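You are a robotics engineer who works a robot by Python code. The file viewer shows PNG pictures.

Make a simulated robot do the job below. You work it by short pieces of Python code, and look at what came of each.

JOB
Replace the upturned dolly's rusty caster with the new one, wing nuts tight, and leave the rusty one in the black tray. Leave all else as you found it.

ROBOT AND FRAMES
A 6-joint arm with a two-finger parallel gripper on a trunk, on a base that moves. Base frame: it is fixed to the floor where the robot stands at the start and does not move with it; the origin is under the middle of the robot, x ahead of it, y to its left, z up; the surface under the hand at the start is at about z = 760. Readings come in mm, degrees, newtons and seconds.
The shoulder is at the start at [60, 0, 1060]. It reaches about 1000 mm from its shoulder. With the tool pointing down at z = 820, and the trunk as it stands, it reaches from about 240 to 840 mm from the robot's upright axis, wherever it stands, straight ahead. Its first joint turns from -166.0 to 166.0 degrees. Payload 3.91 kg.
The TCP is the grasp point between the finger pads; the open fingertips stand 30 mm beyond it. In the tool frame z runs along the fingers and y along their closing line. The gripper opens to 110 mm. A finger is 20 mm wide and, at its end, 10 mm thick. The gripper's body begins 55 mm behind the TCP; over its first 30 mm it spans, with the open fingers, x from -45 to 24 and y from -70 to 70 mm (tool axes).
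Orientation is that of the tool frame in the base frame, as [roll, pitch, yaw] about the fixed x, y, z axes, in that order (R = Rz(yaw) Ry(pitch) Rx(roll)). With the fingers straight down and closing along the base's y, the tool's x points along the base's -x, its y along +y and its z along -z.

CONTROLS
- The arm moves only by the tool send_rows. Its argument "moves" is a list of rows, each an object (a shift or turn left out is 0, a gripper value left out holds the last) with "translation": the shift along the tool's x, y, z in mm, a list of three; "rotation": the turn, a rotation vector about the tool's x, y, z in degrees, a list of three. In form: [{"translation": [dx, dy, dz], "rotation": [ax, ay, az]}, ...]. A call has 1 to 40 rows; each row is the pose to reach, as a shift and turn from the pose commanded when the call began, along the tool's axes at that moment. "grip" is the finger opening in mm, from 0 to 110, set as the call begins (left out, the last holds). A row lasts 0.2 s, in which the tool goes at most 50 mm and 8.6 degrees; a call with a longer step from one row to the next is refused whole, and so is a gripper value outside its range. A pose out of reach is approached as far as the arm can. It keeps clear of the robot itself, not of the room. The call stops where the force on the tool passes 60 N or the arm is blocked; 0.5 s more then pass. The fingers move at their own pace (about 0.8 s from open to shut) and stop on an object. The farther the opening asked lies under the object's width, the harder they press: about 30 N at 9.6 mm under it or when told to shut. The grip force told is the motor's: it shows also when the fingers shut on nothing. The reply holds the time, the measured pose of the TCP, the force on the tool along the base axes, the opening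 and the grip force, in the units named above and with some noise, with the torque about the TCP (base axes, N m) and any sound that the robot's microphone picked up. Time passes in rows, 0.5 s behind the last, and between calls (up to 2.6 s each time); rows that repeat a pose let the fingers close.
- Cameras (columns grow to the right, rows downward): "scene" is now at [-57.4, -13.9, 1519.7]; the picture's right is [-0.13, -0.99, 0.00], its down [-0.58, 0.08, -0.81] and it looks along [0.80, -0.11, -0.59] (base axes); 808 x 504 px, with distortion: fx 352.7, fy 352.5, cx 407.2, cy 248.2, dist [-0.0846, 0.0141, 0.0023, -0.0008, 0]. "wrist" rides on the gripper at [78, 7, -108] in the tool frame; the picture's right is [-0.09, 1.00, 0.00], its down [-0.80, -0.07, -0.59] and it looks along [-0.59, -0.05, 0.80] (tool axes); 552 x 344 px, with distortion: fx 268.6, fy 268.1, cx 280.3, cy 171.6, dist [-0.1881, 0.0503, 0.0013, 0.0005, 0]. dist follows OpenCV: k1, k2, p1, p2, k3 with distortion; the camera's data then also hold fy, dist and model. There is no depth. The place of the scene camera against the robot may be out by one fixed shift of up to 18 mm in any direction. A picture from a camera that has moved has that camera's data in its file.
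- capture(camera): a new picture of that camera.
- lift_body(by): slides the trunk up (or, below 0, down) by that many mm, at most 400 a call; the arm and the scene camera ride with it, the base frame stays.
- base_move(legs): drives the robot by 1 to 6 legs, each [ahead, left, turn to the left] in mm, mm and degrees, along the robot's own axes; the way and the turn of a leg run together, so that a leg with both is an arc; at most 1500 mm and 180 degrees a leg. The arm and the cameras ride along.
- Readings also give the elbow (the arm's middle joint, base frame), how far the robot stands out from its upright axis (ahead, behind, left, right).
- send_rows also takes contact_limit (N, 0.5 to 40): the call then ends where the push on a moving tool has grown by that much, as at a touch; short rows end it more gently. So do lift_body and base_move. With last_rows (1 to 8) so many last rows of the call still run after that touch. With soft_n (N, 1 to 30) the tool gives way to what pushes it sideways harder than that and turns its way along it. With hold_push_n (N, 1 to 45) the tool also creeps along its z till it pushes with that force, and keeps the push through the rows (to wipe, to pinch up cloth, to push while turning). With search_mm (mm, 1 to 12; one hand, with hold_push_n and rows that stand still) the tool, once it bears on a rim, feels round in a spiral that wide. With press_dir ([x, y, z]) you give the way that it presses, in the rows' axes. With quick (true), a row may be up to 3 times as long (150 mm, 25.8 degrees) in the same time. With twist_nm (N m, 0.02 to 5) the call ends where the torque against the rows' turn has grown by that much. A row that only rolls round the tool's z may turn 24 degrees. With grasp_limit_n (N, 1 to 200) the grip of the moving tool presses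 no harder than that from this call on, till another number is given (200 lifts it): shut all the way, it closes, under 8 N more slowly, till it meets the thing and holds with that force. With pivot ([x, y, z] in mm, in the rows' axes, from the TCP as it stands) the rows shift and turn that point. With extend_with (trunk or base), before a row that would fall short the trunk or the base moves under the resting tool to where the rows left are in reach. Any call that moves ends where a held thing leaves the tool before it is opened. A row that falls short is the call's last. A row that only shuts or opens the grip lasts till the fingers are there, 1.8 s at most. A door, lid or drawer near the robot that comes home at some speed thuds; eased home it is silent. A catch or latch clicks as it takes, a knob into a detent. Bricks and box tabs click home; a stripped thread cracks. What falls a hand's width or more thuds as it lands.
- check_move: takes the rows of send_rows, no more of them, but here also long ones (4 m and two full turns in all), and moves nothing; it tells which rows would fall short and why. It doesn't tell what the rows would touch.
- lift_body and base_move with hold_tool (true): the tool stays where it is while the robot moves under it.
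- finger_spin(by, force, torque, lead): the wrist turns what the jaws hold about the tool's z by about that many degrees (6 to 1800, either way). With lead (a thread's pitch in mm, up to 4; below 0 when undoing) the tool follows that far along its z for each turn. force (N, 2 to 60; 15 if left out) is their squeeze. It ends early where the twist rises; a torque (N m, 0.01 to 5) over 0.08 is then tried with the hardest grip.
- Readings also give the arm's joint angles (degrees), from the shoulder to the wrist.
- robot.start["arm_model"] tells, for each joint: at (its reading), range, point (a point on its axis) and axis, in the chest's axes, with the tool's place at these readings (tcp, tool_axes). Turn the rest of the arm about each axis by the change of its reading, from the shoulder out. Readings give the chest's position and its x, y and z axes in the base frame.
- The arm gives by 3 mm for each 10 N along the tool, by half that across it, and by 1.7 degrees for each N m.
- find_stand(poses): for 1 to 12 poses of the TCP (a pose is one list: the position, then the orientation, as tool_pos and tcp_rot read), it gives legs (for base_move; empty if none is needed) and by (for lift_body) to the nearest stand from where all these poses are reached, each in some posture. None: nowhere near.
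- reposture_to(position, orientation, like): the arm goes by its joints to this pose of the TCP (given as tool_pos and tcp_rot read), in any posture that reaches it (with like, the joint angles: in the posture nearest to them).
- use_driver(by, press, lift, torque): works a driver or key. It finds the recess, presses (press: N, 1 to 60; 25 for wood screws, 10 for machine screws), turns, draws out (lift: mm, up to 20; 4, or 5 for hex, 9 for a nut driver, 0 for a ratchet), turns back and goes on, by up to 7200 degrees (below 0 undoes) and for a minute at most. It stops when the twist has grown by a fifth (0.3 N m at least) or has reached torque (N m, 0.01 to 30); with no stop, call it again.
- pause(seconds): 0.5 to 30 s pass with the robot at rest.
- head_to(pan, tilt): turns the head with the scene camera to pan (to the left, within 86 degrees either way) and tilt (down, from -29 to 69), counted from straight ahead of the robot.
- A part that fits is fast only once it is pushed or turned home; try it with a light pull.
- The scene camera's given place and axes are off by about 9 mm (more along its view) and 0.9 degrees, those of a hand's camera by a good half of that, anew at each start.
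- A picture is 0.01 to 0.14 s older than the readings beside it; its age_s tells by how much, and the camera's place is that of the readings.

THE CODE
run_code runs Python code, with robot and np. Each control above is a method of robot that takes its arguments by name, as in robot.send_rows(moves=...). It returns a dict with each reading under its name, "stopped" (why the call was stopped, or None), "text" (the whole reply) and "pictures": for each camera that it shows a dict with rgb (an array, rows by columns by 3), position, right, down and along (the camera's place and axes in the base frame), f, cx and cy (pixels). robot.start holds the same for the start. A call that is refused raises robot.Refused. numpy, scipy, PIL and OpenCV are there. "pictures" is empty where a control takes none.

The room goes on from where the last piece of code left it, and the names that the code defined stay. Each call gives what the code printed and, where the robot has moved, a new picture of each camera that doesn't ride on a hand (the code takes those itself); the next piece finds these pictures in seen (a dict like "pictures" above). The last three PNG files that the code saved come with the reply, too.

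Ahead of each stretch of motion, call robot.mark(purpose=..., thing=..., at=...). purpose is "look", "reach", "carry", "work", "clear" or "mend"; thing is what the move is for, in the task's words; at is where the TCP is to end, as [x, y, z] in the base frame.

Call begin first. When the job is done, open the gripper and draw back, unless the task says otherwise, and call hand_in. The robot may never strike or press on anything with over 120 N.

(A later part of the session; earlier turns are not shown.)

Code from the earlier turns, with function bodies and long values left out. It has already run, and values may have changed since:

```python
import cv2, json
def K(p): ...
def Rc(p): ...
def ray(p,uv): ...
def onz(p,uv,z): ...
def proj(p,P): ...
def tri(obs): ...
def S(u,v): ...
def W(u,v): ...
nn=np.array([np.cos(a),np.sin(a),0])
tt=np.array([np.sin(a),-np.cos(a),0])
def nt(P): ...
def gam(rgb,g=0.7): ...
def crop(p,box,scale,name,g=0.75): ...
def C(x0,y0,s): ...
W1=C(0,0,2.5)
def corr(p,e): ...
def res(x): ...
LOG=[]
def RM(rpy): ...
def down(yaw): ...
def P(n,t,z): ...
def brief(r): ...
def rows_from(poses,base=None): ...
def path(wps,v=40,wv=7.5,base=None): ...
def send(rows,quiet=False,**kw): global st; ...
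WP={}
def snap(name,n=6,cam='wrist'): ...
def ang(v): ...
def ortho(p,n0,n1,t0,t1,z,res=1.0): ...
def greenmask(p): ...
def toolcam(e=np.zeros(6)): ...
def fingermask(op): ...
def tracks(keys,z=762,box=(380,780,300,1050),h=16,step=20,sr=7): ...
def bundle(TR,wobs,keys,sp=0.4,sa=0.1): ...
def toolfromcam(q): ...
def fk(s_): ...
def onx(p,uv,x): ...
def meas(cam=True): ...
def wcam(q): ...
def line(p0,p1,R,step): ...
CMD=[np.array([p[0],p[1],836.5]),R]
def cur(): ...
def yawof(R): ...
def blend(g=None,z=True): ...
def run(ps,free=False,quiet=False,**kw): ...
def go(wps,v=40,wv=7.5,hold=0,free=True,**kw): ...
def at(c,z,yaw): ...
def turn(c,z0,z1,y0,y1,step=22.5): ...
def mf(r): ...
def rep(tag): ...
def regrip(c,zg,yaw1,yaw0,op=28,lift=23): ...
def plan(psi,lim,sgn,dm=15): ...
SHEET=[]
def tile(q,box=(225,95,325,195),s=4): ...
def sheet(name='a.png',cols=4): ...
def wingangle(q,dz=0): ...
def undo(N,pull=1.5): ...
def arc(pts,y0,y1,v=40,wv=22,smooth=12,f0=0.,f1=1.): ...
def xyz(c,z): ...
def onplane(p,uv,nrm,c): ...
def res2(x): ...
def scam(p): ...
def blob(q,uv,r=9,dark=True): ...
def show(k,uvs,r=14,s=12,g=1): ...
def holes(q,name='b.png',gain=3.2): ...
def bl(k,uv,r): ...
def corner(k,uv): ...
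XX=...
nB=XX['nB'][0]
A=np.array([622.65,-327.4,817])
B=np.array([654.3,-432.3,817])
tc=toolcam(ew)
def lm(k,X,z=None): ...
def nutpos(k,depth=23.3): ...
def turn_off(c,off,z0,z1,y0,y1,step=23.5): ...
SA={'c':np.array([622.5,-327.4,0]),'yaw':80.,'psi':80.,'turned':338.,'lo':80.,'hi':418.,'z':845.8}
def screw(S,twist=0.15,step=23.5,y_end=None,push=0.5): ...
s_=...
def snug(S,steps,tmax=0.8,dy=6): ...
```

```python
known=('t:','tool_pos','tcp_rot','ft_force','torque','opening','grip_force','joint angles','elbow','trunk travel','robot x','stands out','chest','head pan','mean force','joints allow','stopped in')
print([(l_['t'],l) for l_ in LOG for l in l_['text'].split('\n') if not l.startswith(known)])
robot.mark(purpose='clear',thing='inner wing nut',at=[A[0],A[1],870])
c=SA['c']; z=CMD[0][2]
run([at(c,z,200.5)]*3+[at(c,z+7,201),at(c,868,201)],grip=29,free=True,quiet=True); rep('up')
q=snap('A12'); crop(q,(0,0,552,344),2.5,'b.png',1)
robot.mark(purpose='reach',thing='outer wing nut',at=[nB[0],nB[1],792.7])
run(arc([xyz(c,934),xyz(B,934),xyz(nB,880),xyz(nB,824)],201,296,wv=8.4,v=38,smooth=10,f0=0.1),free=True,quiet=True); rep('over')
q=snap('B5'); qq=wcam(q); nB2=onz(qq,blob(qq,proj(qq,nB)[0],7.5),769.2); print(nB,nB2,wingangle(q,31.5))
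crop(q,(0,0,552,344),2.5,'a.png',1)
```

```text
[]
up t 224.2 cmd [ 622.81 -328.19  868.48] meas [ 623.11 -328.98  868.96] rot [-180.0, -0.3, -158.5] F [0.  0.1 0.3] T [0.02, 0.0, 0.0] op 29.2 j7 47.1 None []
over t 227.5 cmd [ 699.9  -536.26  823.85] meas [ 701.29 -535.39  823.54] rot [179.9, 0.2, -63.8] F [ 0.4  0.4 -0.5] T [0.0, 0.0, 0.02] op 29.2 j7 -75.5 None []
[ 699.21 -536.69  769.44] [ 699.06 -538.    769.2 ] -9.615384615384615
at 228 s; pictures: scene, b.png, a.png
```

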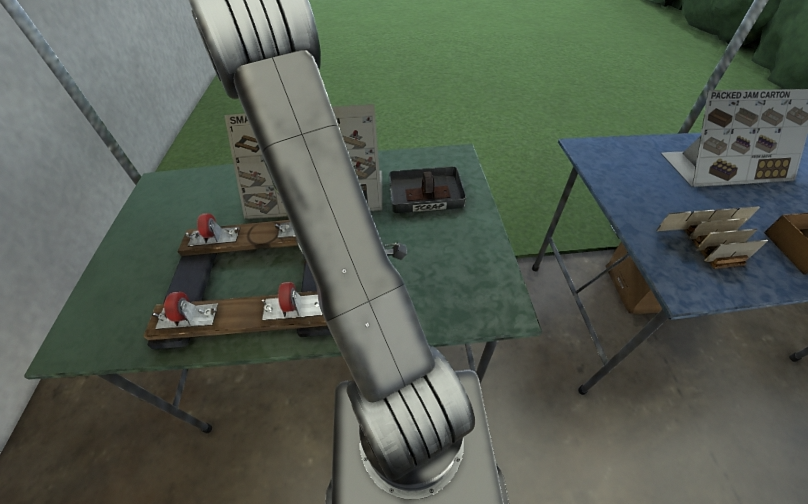

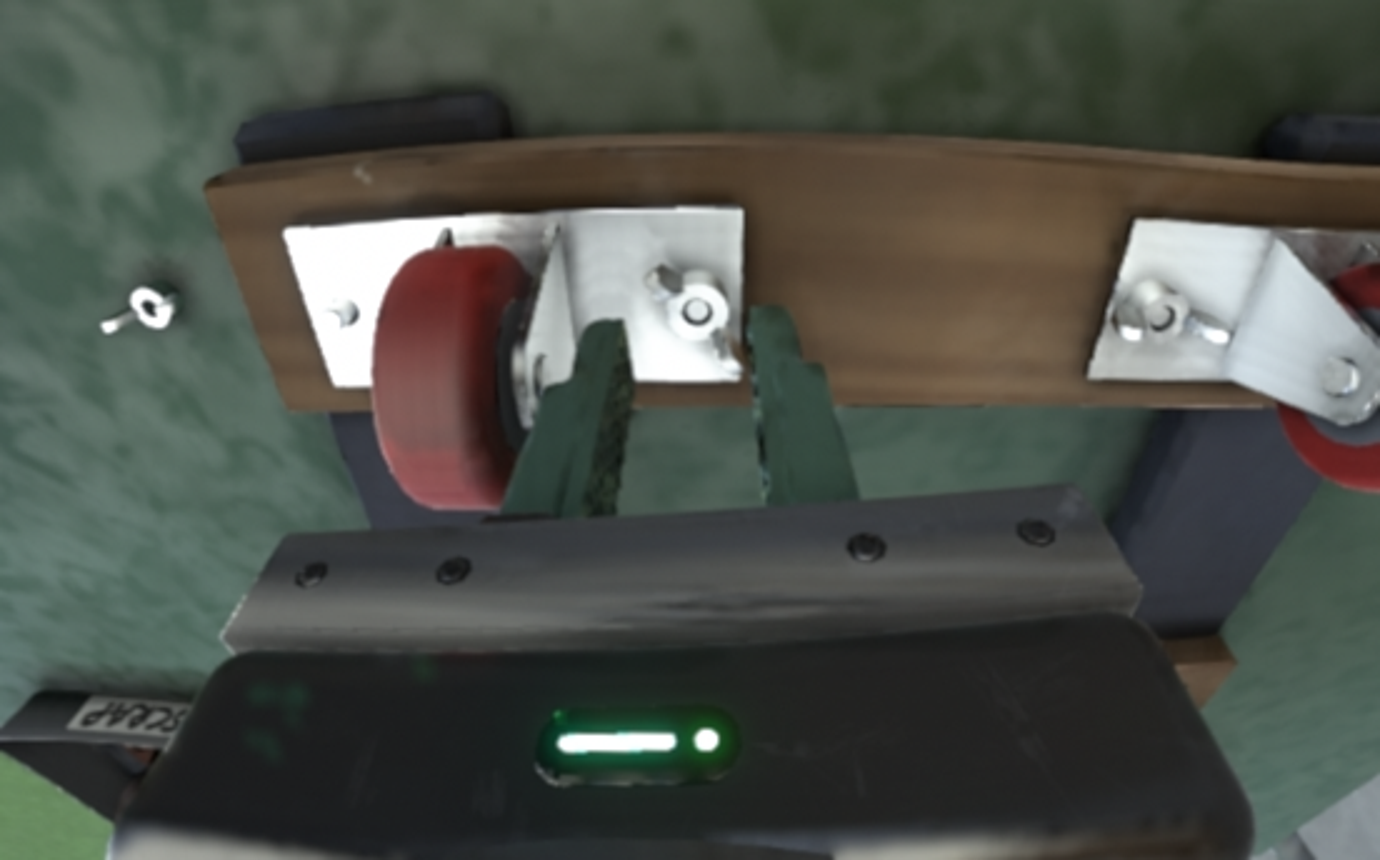

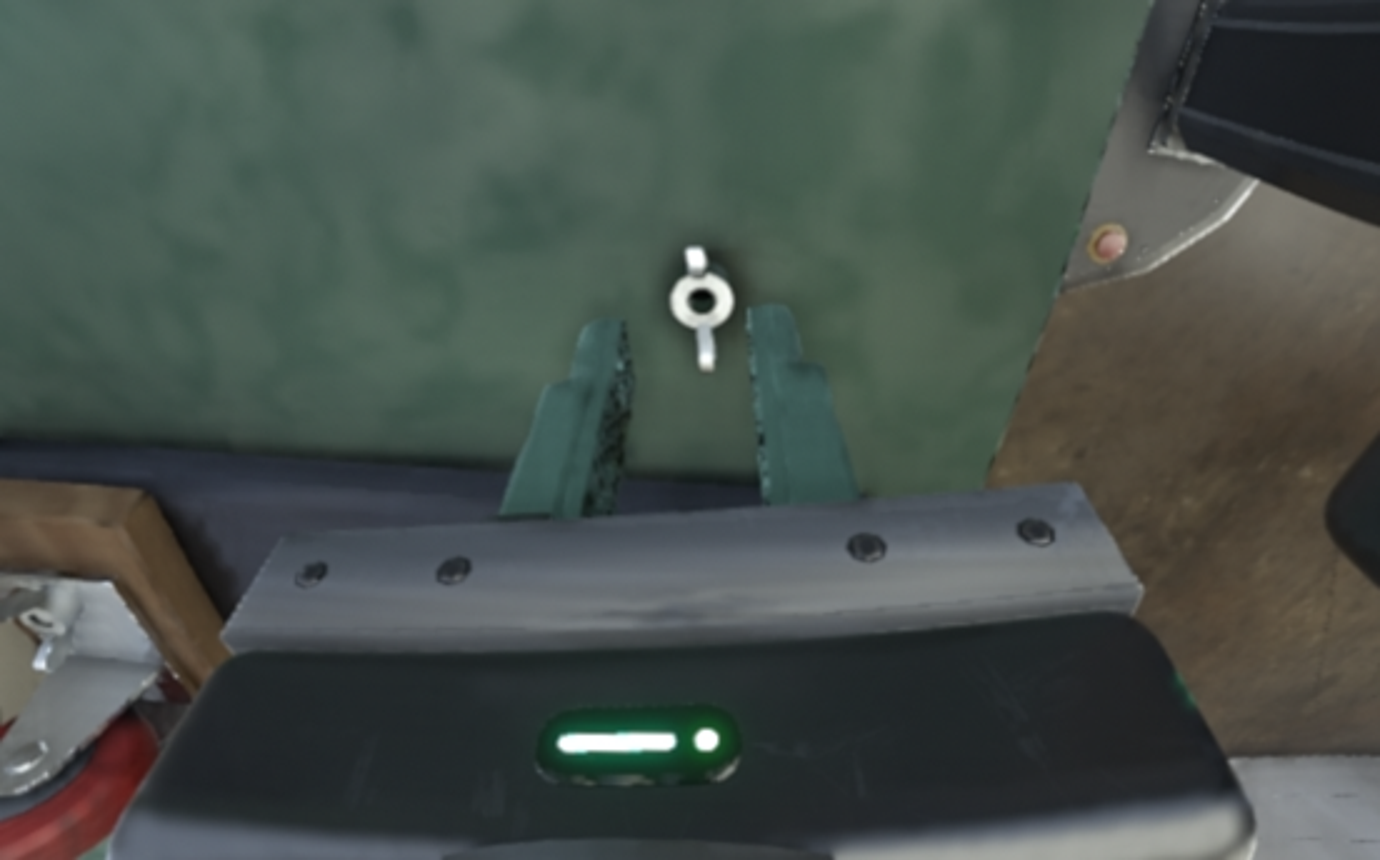

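```python
print([lm('A12',XX[n][0])[0] for n in ('lc_n','lc_f')]); qq=wcam(WP['A12']); print(onz(qq,W1(698,312),817),onz(qq,blob(qq,proj(qq,nB)[0],4),769.4)-nB)
tB=(nB+nB2)/2
r=run([at(tB,z,296) for z in (816,805,797,792.9)],free=True,quiet=True); rep('down')
q=snap('B6'); o=onz(tc,blob(q,(275,144),8.5),meas()[0][2]-769.1); print(o,wingangle(q)); SHEET.append(tile(q))
p0,R0=cur()
if abs(o[0])>1.3: p0=p0+R0.apply([o[0]*0.8,0,0])
r=run([(p0,R0)]*4,grip=0,quiet=True); rep('grip'); zg=meas()[0][2]
q=snap('B7'); offB=onz(tc,blob(q,(275,144),8.5),zg-769.1); print(offB,wingangle(q)); SHEET.append(tile(q))
robot.mark(purpose='carry',thing='outer wing nut (onto its stud)',at=[B[0],B[1],847])
tB=B-down(407).apply([offB[0],offB[1],0])
run(arc([xyz(nB,850),xyz(tB+25*tt,866),xyz(tB,859),xyz(tB,853.5)],296,407,wv=8.4,v=25,smooth=7,f0=0.04),free=True,quiet=True); rep('over')
q=snap('B8'); SHEET.append(tile(q)); sheet('c.png'); crop(q,(0,0,552,344),2.5,'a.png',0.8); crop(WP['B_free'],(0,0,552,344),2.5,'b.png',0.8); print(tB,nutpos('B8'),nutpos('B_free'))
```

```text
[array([0.03, 0.21, 0.  ]), array([-0.64,  0.68,  0.  ])]
[ 622.88 -327.04  817.  ] [-0.61  0.33 -0.04]
down t 228.6 cmd [ 699.37 -537.04  792.8 ] meas [ 700.07 -536.13  792.49] rot [180.0, 0.0, -63.9] F [-0.4 -0.7  0.7] T [-0.03, 0.04, 0.0] op 29.2 j7 -75.5 None []
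[ 0.82  1.61 23.39] 1.0
grip t 230.0 cmd [ 699.37 -537.04  792.8 ] meas [ 700.74 -537.66  792.74] rot [180.0, 0.0, -63.9] F [ 0.08 -0.05 -0.13] T [-0.01, 0.0, 0.03] op 14.8 j7 -75.5 None []
[ 0.8   0.33 23.64] 0.0
over t 233.4 cmd [ 653.42 -432.64  853.12] meas [ 653.07 -432.57  851.59] rot [179.9, 0.2, 47.1] F [-0.1  0.1 -0.4] T [-0.02, -0.03, -0.02] op 14.8 j7 -168.7 None []
[ 653.51 -432.66  817.  ] [ 653.84 -431.69  828.29] [ 653.79 -432.17  824.83]
at 233 s; pictures: scene, c.png, a.png, b.png
```

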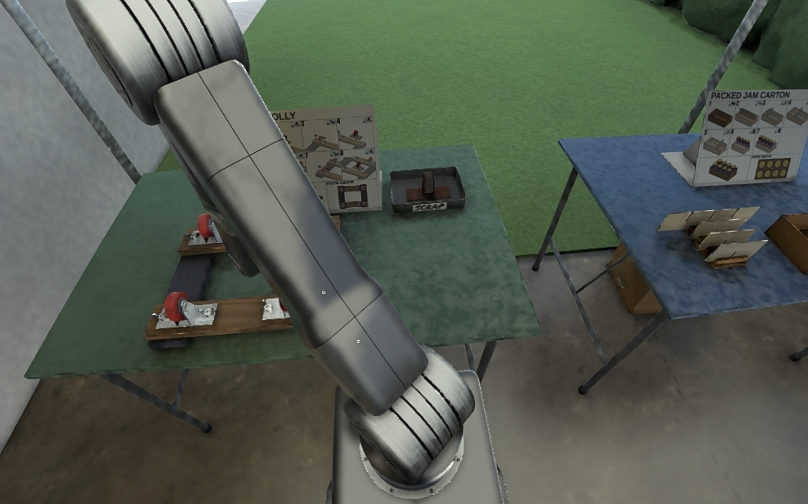

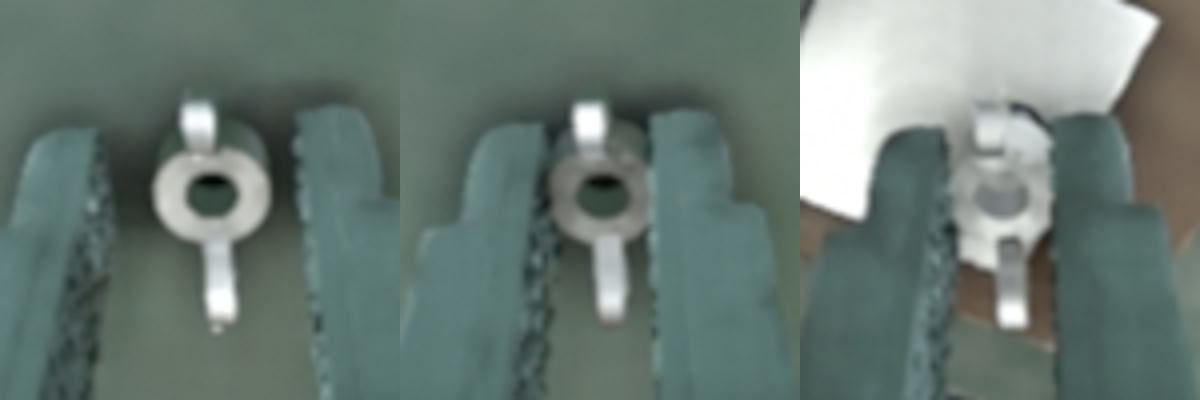

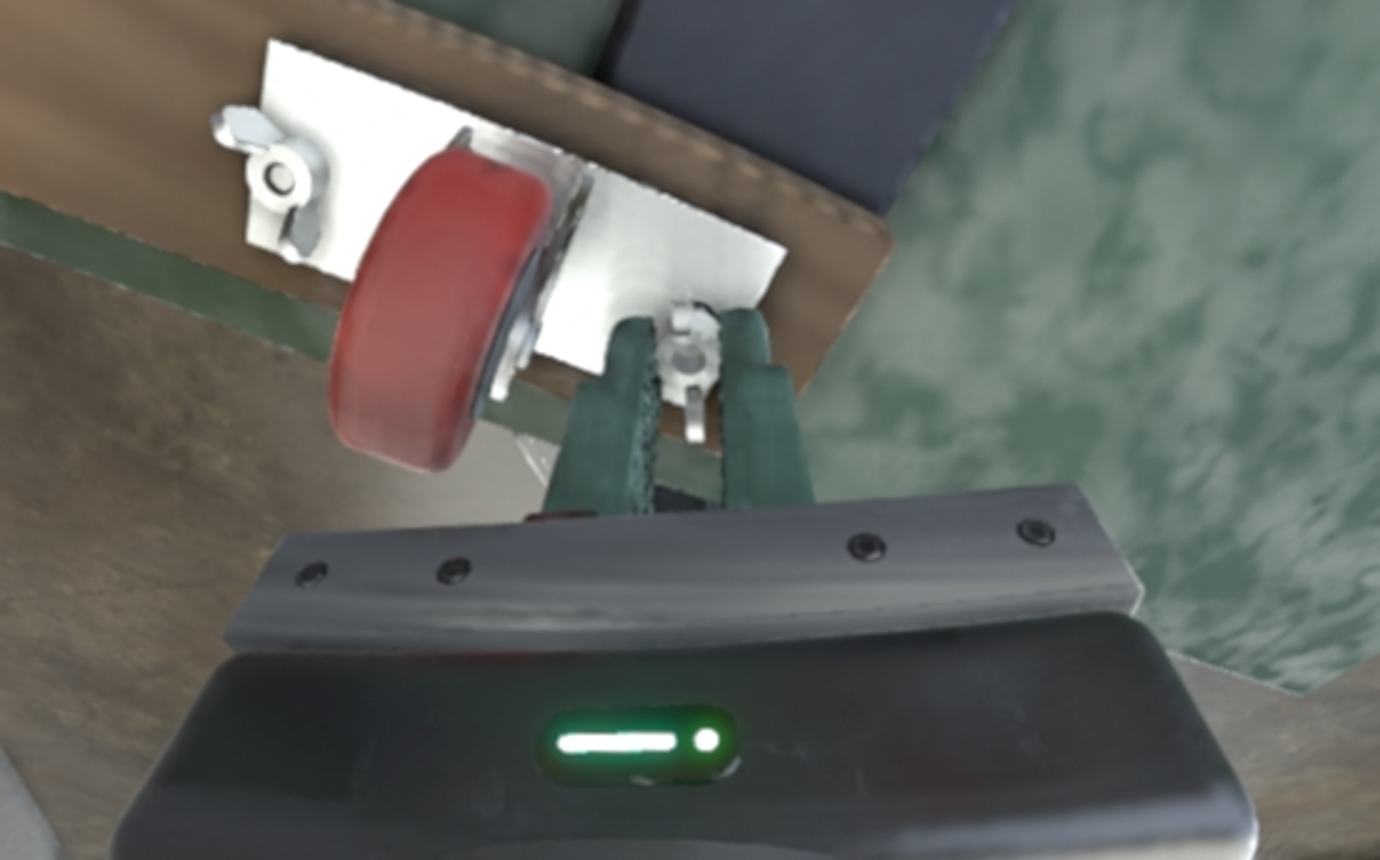

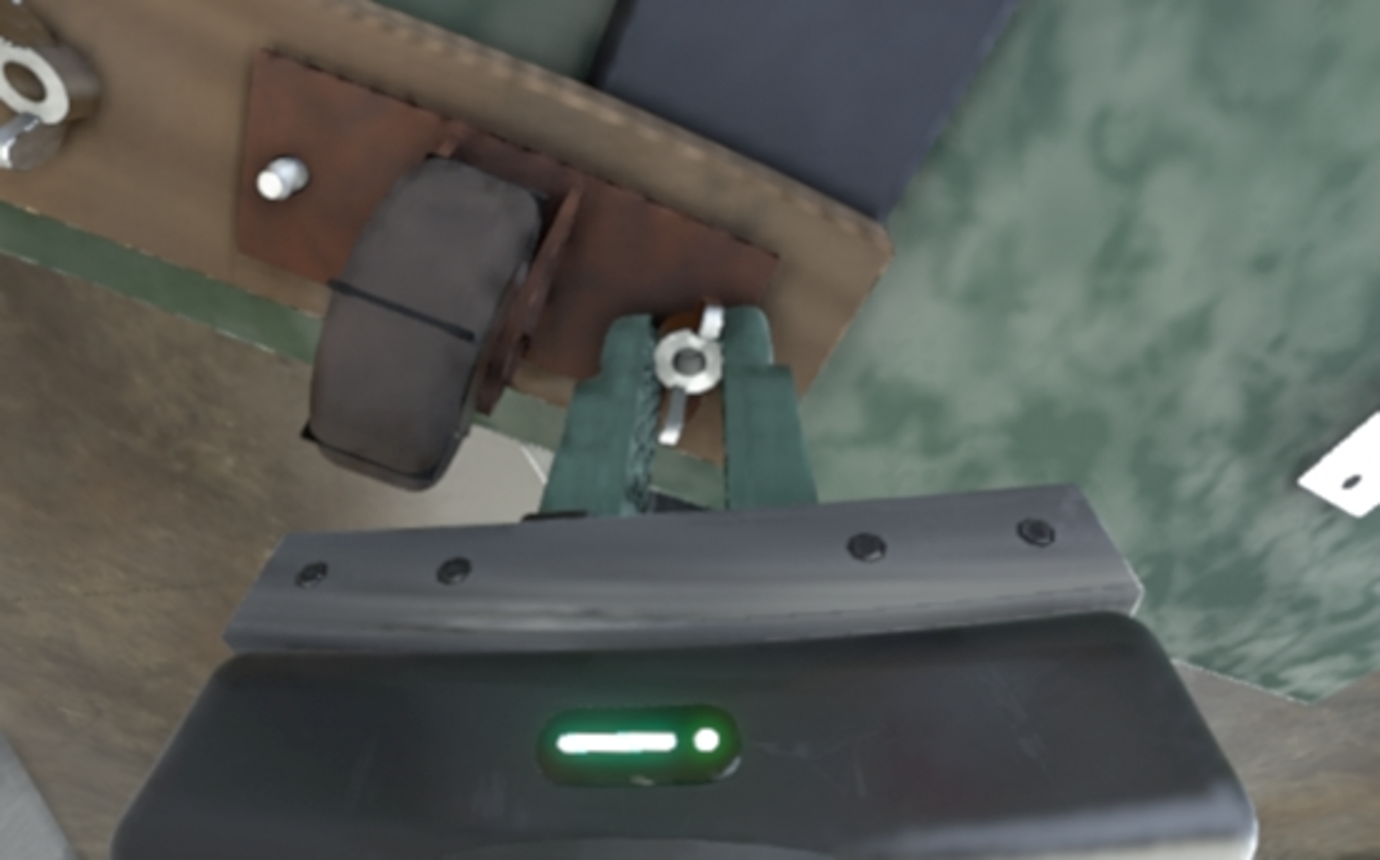

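```python
def reg(k1,k2,box,z,sr=4,res=0.25):
    a_=ortho(wcam(WP[k1]),box[0]-sr,box[1]+sr,box[2]-sr,box[3]+sr,z,res)[0].astype(np.float32); b_=ortho(wcam(WP[k2]),*box,z,res)[0].astype(np.float32)
    f=lambda im:(im[...,0]-im[...,1])/(im.sum(2)+1)
    c=cv2.matchTemplate(f(a_),f(b_),cv2.TM_CCOEFF_NORMED); i,j=np.unravel_index(c.argmax(),c.shape)
    return -nn*(i*res-sr)+tt*(j*res-sr),c.max()
d,cc=reg('B8','B_free',(495,545,632,662),804); print(d,cc)
d2=onz(wcam(WP['B8']),W1(280,178),817)-onz(wcam(WP['B_free']),W1(271,185),816.7); print(d2)
err=nutpos('B8',23.6)-(d+d2)/2-nutpos('B_free'); print('err',err)
if np.linalg.norm(err[:2])<2:
    tB=CMD[0]-[err[0],err[1],0]
    r=run([at(tB,z,407) for z in (852,850.7,849.4,848.1,847,847,847)],quiet=True); rep('set')
    q=snap('B9'); crop(q,(215,90,335,210),8,'b.png',1); print(nutpos('B9',23.6)-reg('B9','B_free',(495,545,632,662),804)[0]-nutpos('B_free'))
```

```text
[ 0.7  -0.56  0.  ] 0.9959775
[ 0.86 -0.69  0.3 ]
err [-0.87  1.    3.01]
set t 234.9 cmd [ 654.29 -433.65  847.  ] meas [ 655.04 -432.7   847.41] rot [-180.0, 0.2, 47.0] F [-1.36  0.48 -1.24] T [0.01, 0.05, 0.0] op 14.8 j7 -169.1 None []
[ 0.11 -0.04 -1.01]
at 235 s; pictures: scene, b.png
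```

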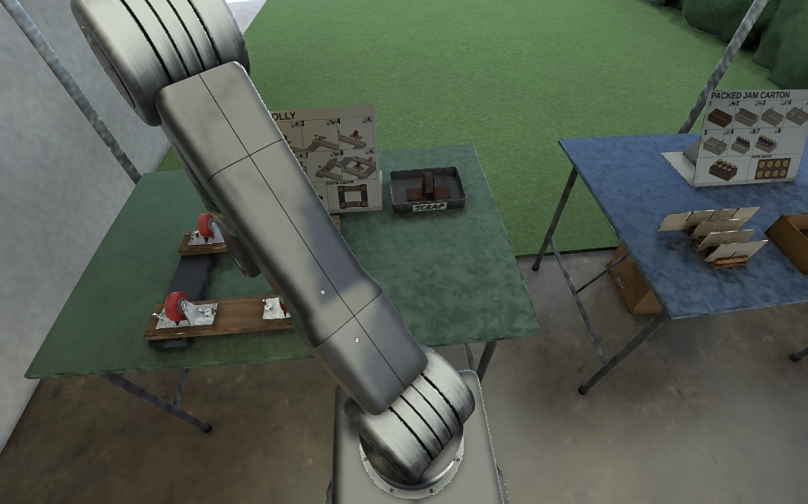

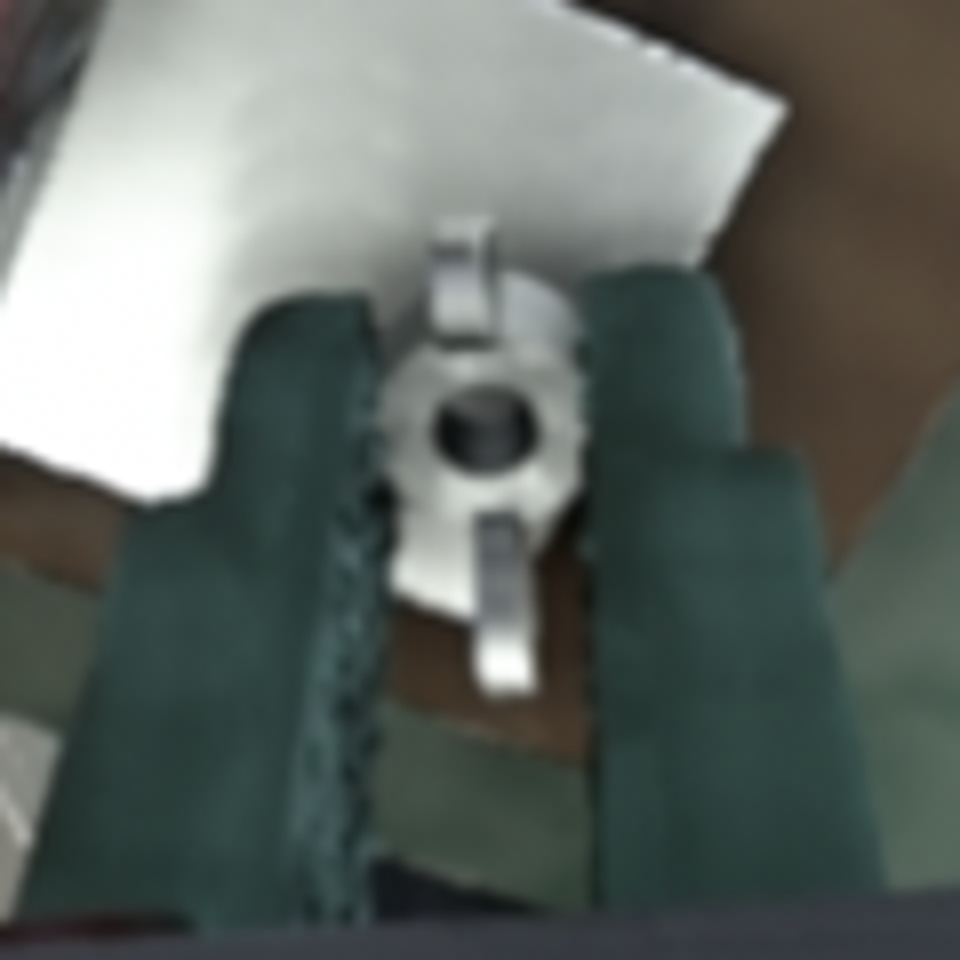

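```python
robot.mark(purpose='work',thing='outer wing nut (screw on)',at=[B[0],B[1],841])
cB=np.array([654.6,-432.9,0])
ps=turn_off(cB,.7,846,845.4,407,401,6)+turn_off(cB,.7,845.4,845.0,401,341,15)+turn_off(cB,.7,845.0,844.0,341,69.5)
r=run(ps+[ps[-1]]*2,twist_nm=0.2,quiet=True); rep('turn'); SHEET.append(tile(snap('x',3)))
if not r['stopped']:
    p0,R0=cur(); r=run([at(p0,847.7,69.5)]*3,quiet=True); rep('pull')
    SB={'c':np.array([654.5,-432.5,0]),'yaw':69.5,'psi':69.5,'turned':337.5,'lo':69.5,'hi':407.,'z':845.7}
    if mf(r)[2]<-2.5:
        for i in range(2):
            s_=screw(SB); print(s_)
            if s_!='ok': break
sheet(cols=3)
```

```text
turn t 238.8 cmd [ 654.35 -433.56  844.  ] meas [ 653.87 -433.28  846.24] rot [-179.8, 0.0, 69.6] F [-1.7   0.29  7.45] T [0.03, 0.01, 0.04] op 14.8 j7 168.0 None []
pull t 239.5 cmd [ 654.35 -433.56  847.7 ] meas [ 654.06 -432.75  845.89] rot [-179.8, 0.0, 69.6] F [ 0.65  0.66 -4.45] T [0.03, -0.04, -0.02] op 14.8 j7 168.2 None []
open d=22 t 245.5 cmd [ 654.41 -432.53  845.69] meas [ 654.05 -432.67  845.63] rot [179.8, 0.2, 47.2] F [ 0.2 -0.6  1. ] T [0.01, -0.02, -0.01] op 27.8 j7 -169.1 None []
TURNED 675 t 250.1 cmd [ 654.5  -432.5   844.01] meas [ 654.41 -433.23  844.7 ] rot [-180.0, 0.2, 69.5] F [ 0.13 -4.73  4.81] T [-0.12, 0.03, 0.02] op 15.8 j7 168.4 None []
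ok
open d=-22 t 255.0 cmd [ 654.58 -432.45  844.28] meas [ 654.88 -432.26  843.29] rot [-180.0, 0.1, -65.7] F [1.  1.2 0.2] T [0.03, 0.0, -0.01] op 27.9 j7 -56.2 None []
TURNED 899 t 258.6 cmd [ 654.5 -432.5  843. ] meas [ 653.72 -433.56  843.19] rot [-179.9, 0.0, 69.5] F [-0.67 -2.57  1.62] T [-0.05, 0.02, 0.04] op 15.7 j7 168.1 None []
ok
at 259 s; pictures: scene, a.png
```

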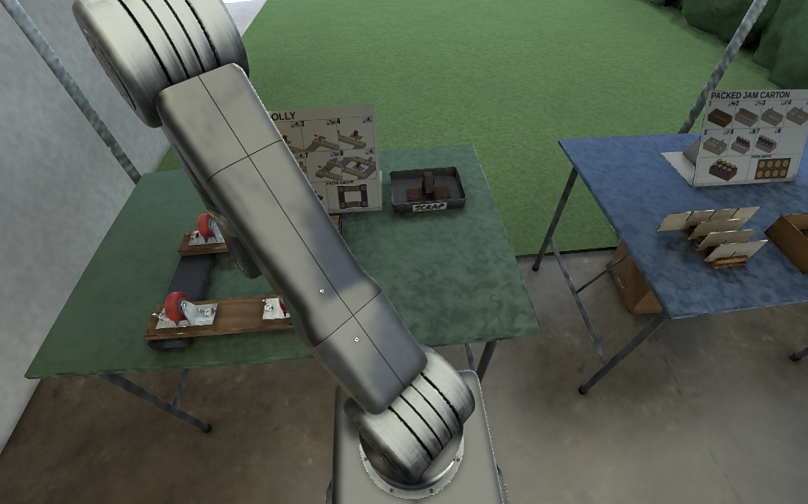

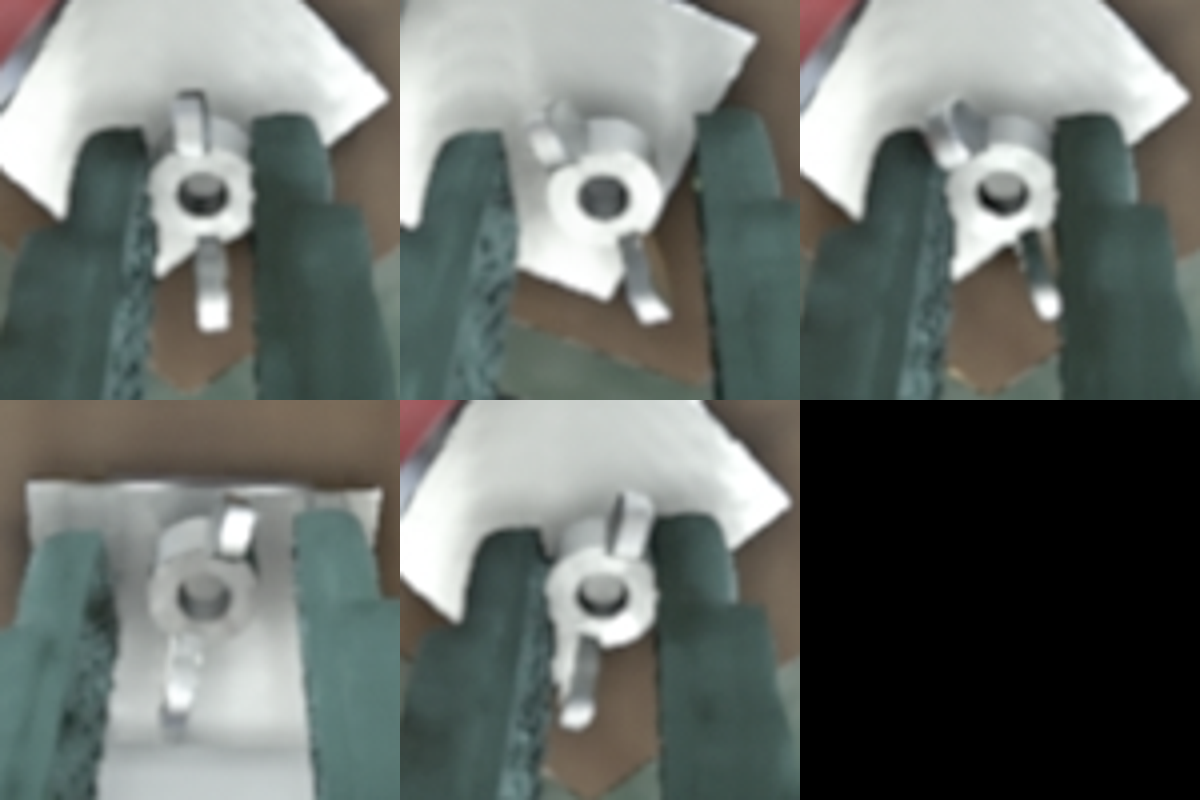

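```python
SB['psi']=69.5-19.5
s_=screw(SB); print(s_)
if s_=='ok':
    s_=screw(SB,step=10); print(s_)
    if s_=='stop': snug(SB,4,0.55)
sheet()
```

```text
open d=3 t 263.6 cmd [ 654.72 -432.54  843.77] meas [ 655.62 -432.72  843.84] rot [-179.7, 0.0, 47.3] F [ 0.2 -0.9 -0.2] T [0.02, 0.0, 0.0] op 28.0 j7 -169.9 None []
TURNED 1237 t 268.1 cmd [ 654.5 -432.5  842.1] meas [ 654.83 -431.48  843.35] rot [180.0, 0.1, 69.6] F [-1.1   1.91  1.79] T [-0.02, -0.06, 0.04] op 14.7 j7 168.2 None []
ok
open d=25 t 273.3 cmd [ 654.47 -432.53  842.59] meas [ 654.34 -432.65  842.66] rot [-179.9, 0.1, 47.1] F [ 1.  -0.6 -0.5] T [0.01, -0.03, -0.03] op 28.0 j7 -169.1 None []
TURNED 1434 t 279.2 cmd [ 653.87 -433.54  841.13] meas [ 653.87 -433.54  841.13] rot [-179.8, 0.2, -150.6] F [1.  0.5 0.9] T [0.02, -0.08, -0.19] op 15.9 j7 29.0 stopped in row 21: the torque grew by the amount asked; the commanded pose is now the measured one []
stop
snug 203.1 gf 29.5 t 280.0 cmd [ 654.5  -432.5   841.11] meas [ 654.52 -433.1   841.15] rot [180.0, -0.3, -155.7] F [-1.1 -2.1 -0.3] T [0.03, -0.02, 0.23] op 15.9 j7 33.1 None []
snug 197.1 gf 30.0 t 280.6 cmd [ 654.5  -432.5   841.09] meas [ 654.46 -432.77  841.02] rot [179.9, -0.4, -161.3] F [-1.2 -2.9  0. ] T [0.04, -0.01, 0.33] op 15.9 j7 38.5 None []
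snug 191.1 gf 30.3 t 281.2 cmd [ 654.5  -432.5   841.07] meas [ 654.42 -433.    841.38] rot [-179.9, -0.6, -167.0] F [-0.7 -3.3 -0.9] T [0.01, -0.04, 0.54] op 16.0 j7 44.2 None []
snug 185.1 gf 30.1 t 281.9 cmd [ 654.5  -432.5   841.05] meas [ 654.92 -432.5   841.24] rot [-179.9, -0.4, -171.9] F [ 1.  -5.9 -0.1] T [-0.13, -0.11, 1.3] op 17.9 j7 49.2 None []
at 282 s; pictures: scene, a.png
```

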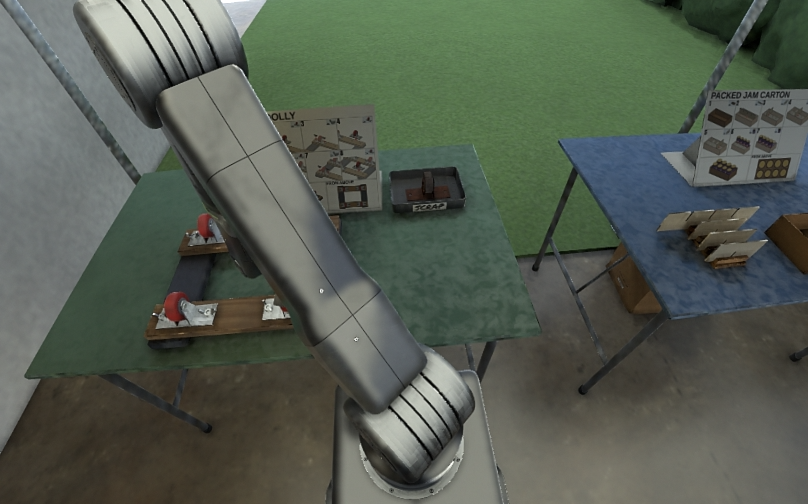

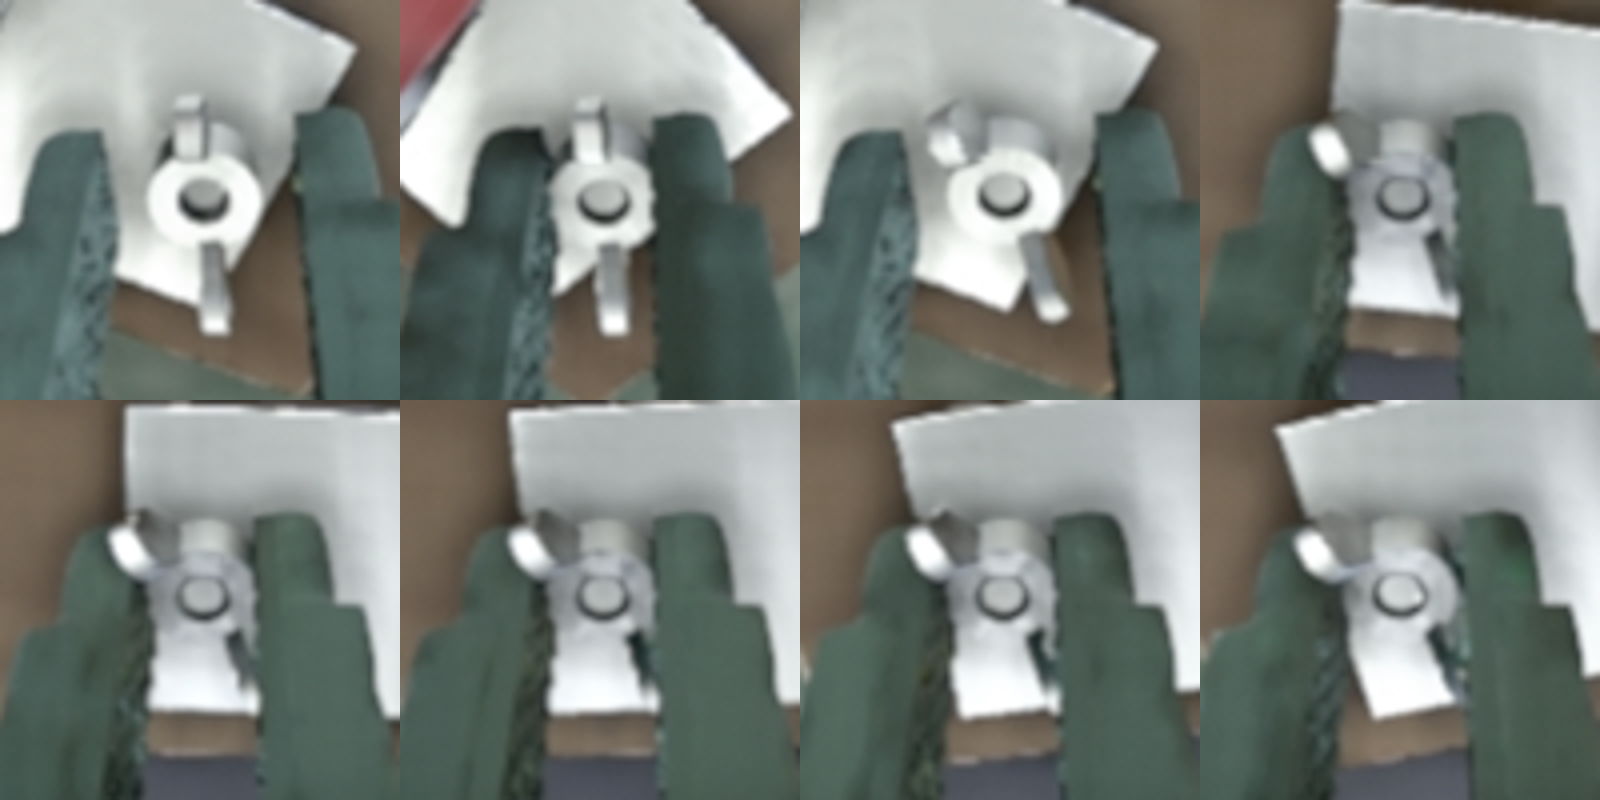

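```python
END=P(520,780,1040)
robot.mark(purpose='clear',thing='outer wing nut',at=list(END))
c=SB['c']; z=CMD[0][2]
run([at(c,z,188)]*3+[at(c,z+7,189),at(c,868,189),at(c,900,190),at(c,925,191)],grip=29,free=True,quiet=True); rep('up')
q=snap('E1'); crop(q,(0,0,552,344),2.5,'a.png',1); print([lm('E1',XX[n][0])[0] for n in ('lc_n','lc_f')])
run(arc([xyz(c+25*tt,975),END],191,196.5,wv=8.4),grip=110,free=True)
q=snap('E2',6,'scene'); crop(q,(110,90,560,380),3.2,'b.png',0.8)
print([(l_['t'],l) for l_ in LOG for l in l_['text'].split('\n') if not l.startswith(known)])
```

```text
up t 284.1 cmd [ 654.51 -431.62  924.72] meas [ 654.52 -430.74  924.44] rot [-179.9, -0.5, -168.3] F [-0.1 -0.5 -0.2] T [-0.05, 0.0, 0.02] op 29.3 j7 45.7 None []
[array([-0.34, -1.4 ,  0.  ]), array([-0.52, -1.16,  0.  ])]
t 286.6 pos [732.9, -587.8, 1039.7] nt [522.22 780.98] rot [179.7, -0.2, -163.0] F [1.2, 0.0, 0.4] T [-0.03, 0.0, 0.01] open 109.6 gf 0.0 j [-14.0, 15.7, 0.0, 108.1, 0.4, 56.4, 13.1] STOP None
   > joints allow a turn about the tool's z of: [160.0, -180.0]
[]
at 287 s; pictures: scene, a.png, b.png
```

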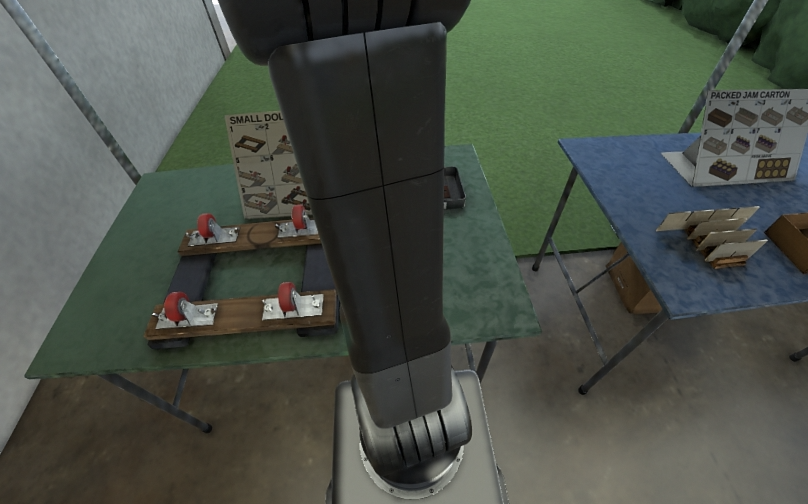

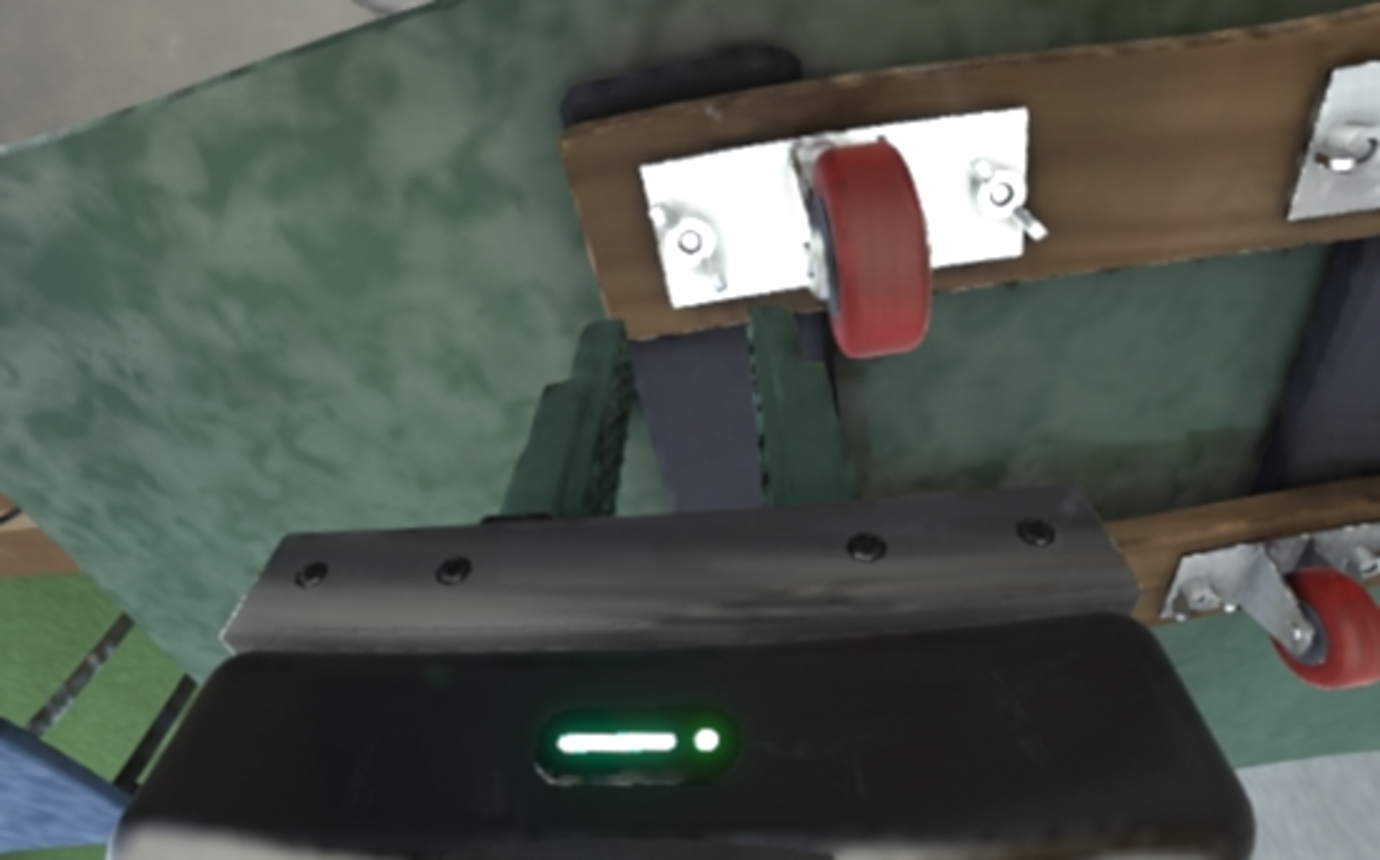

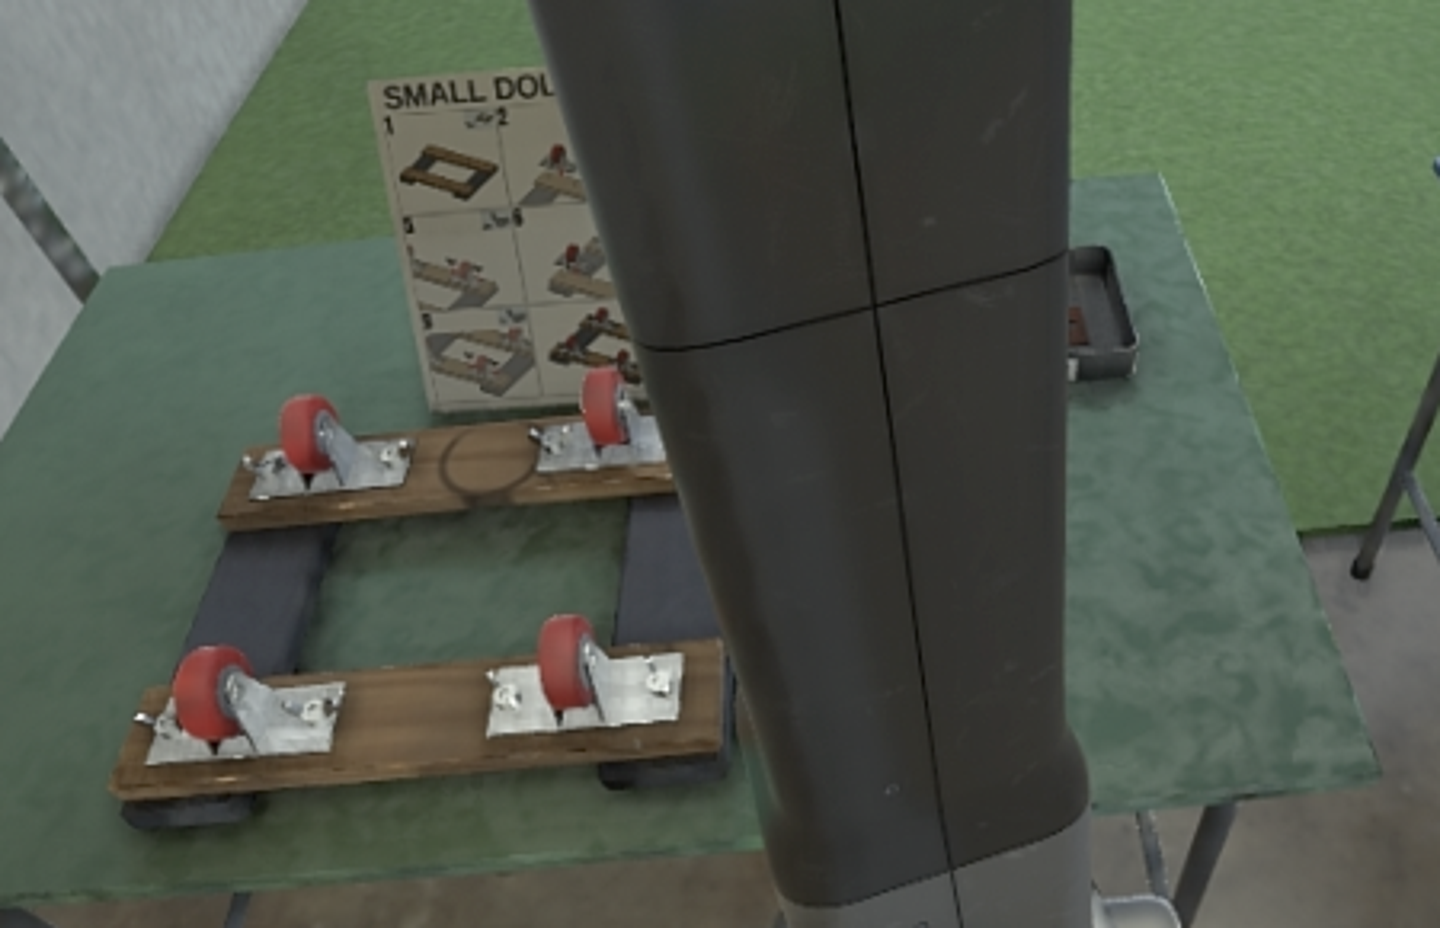

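Request:
hand_in()

```text
Handed in.
```

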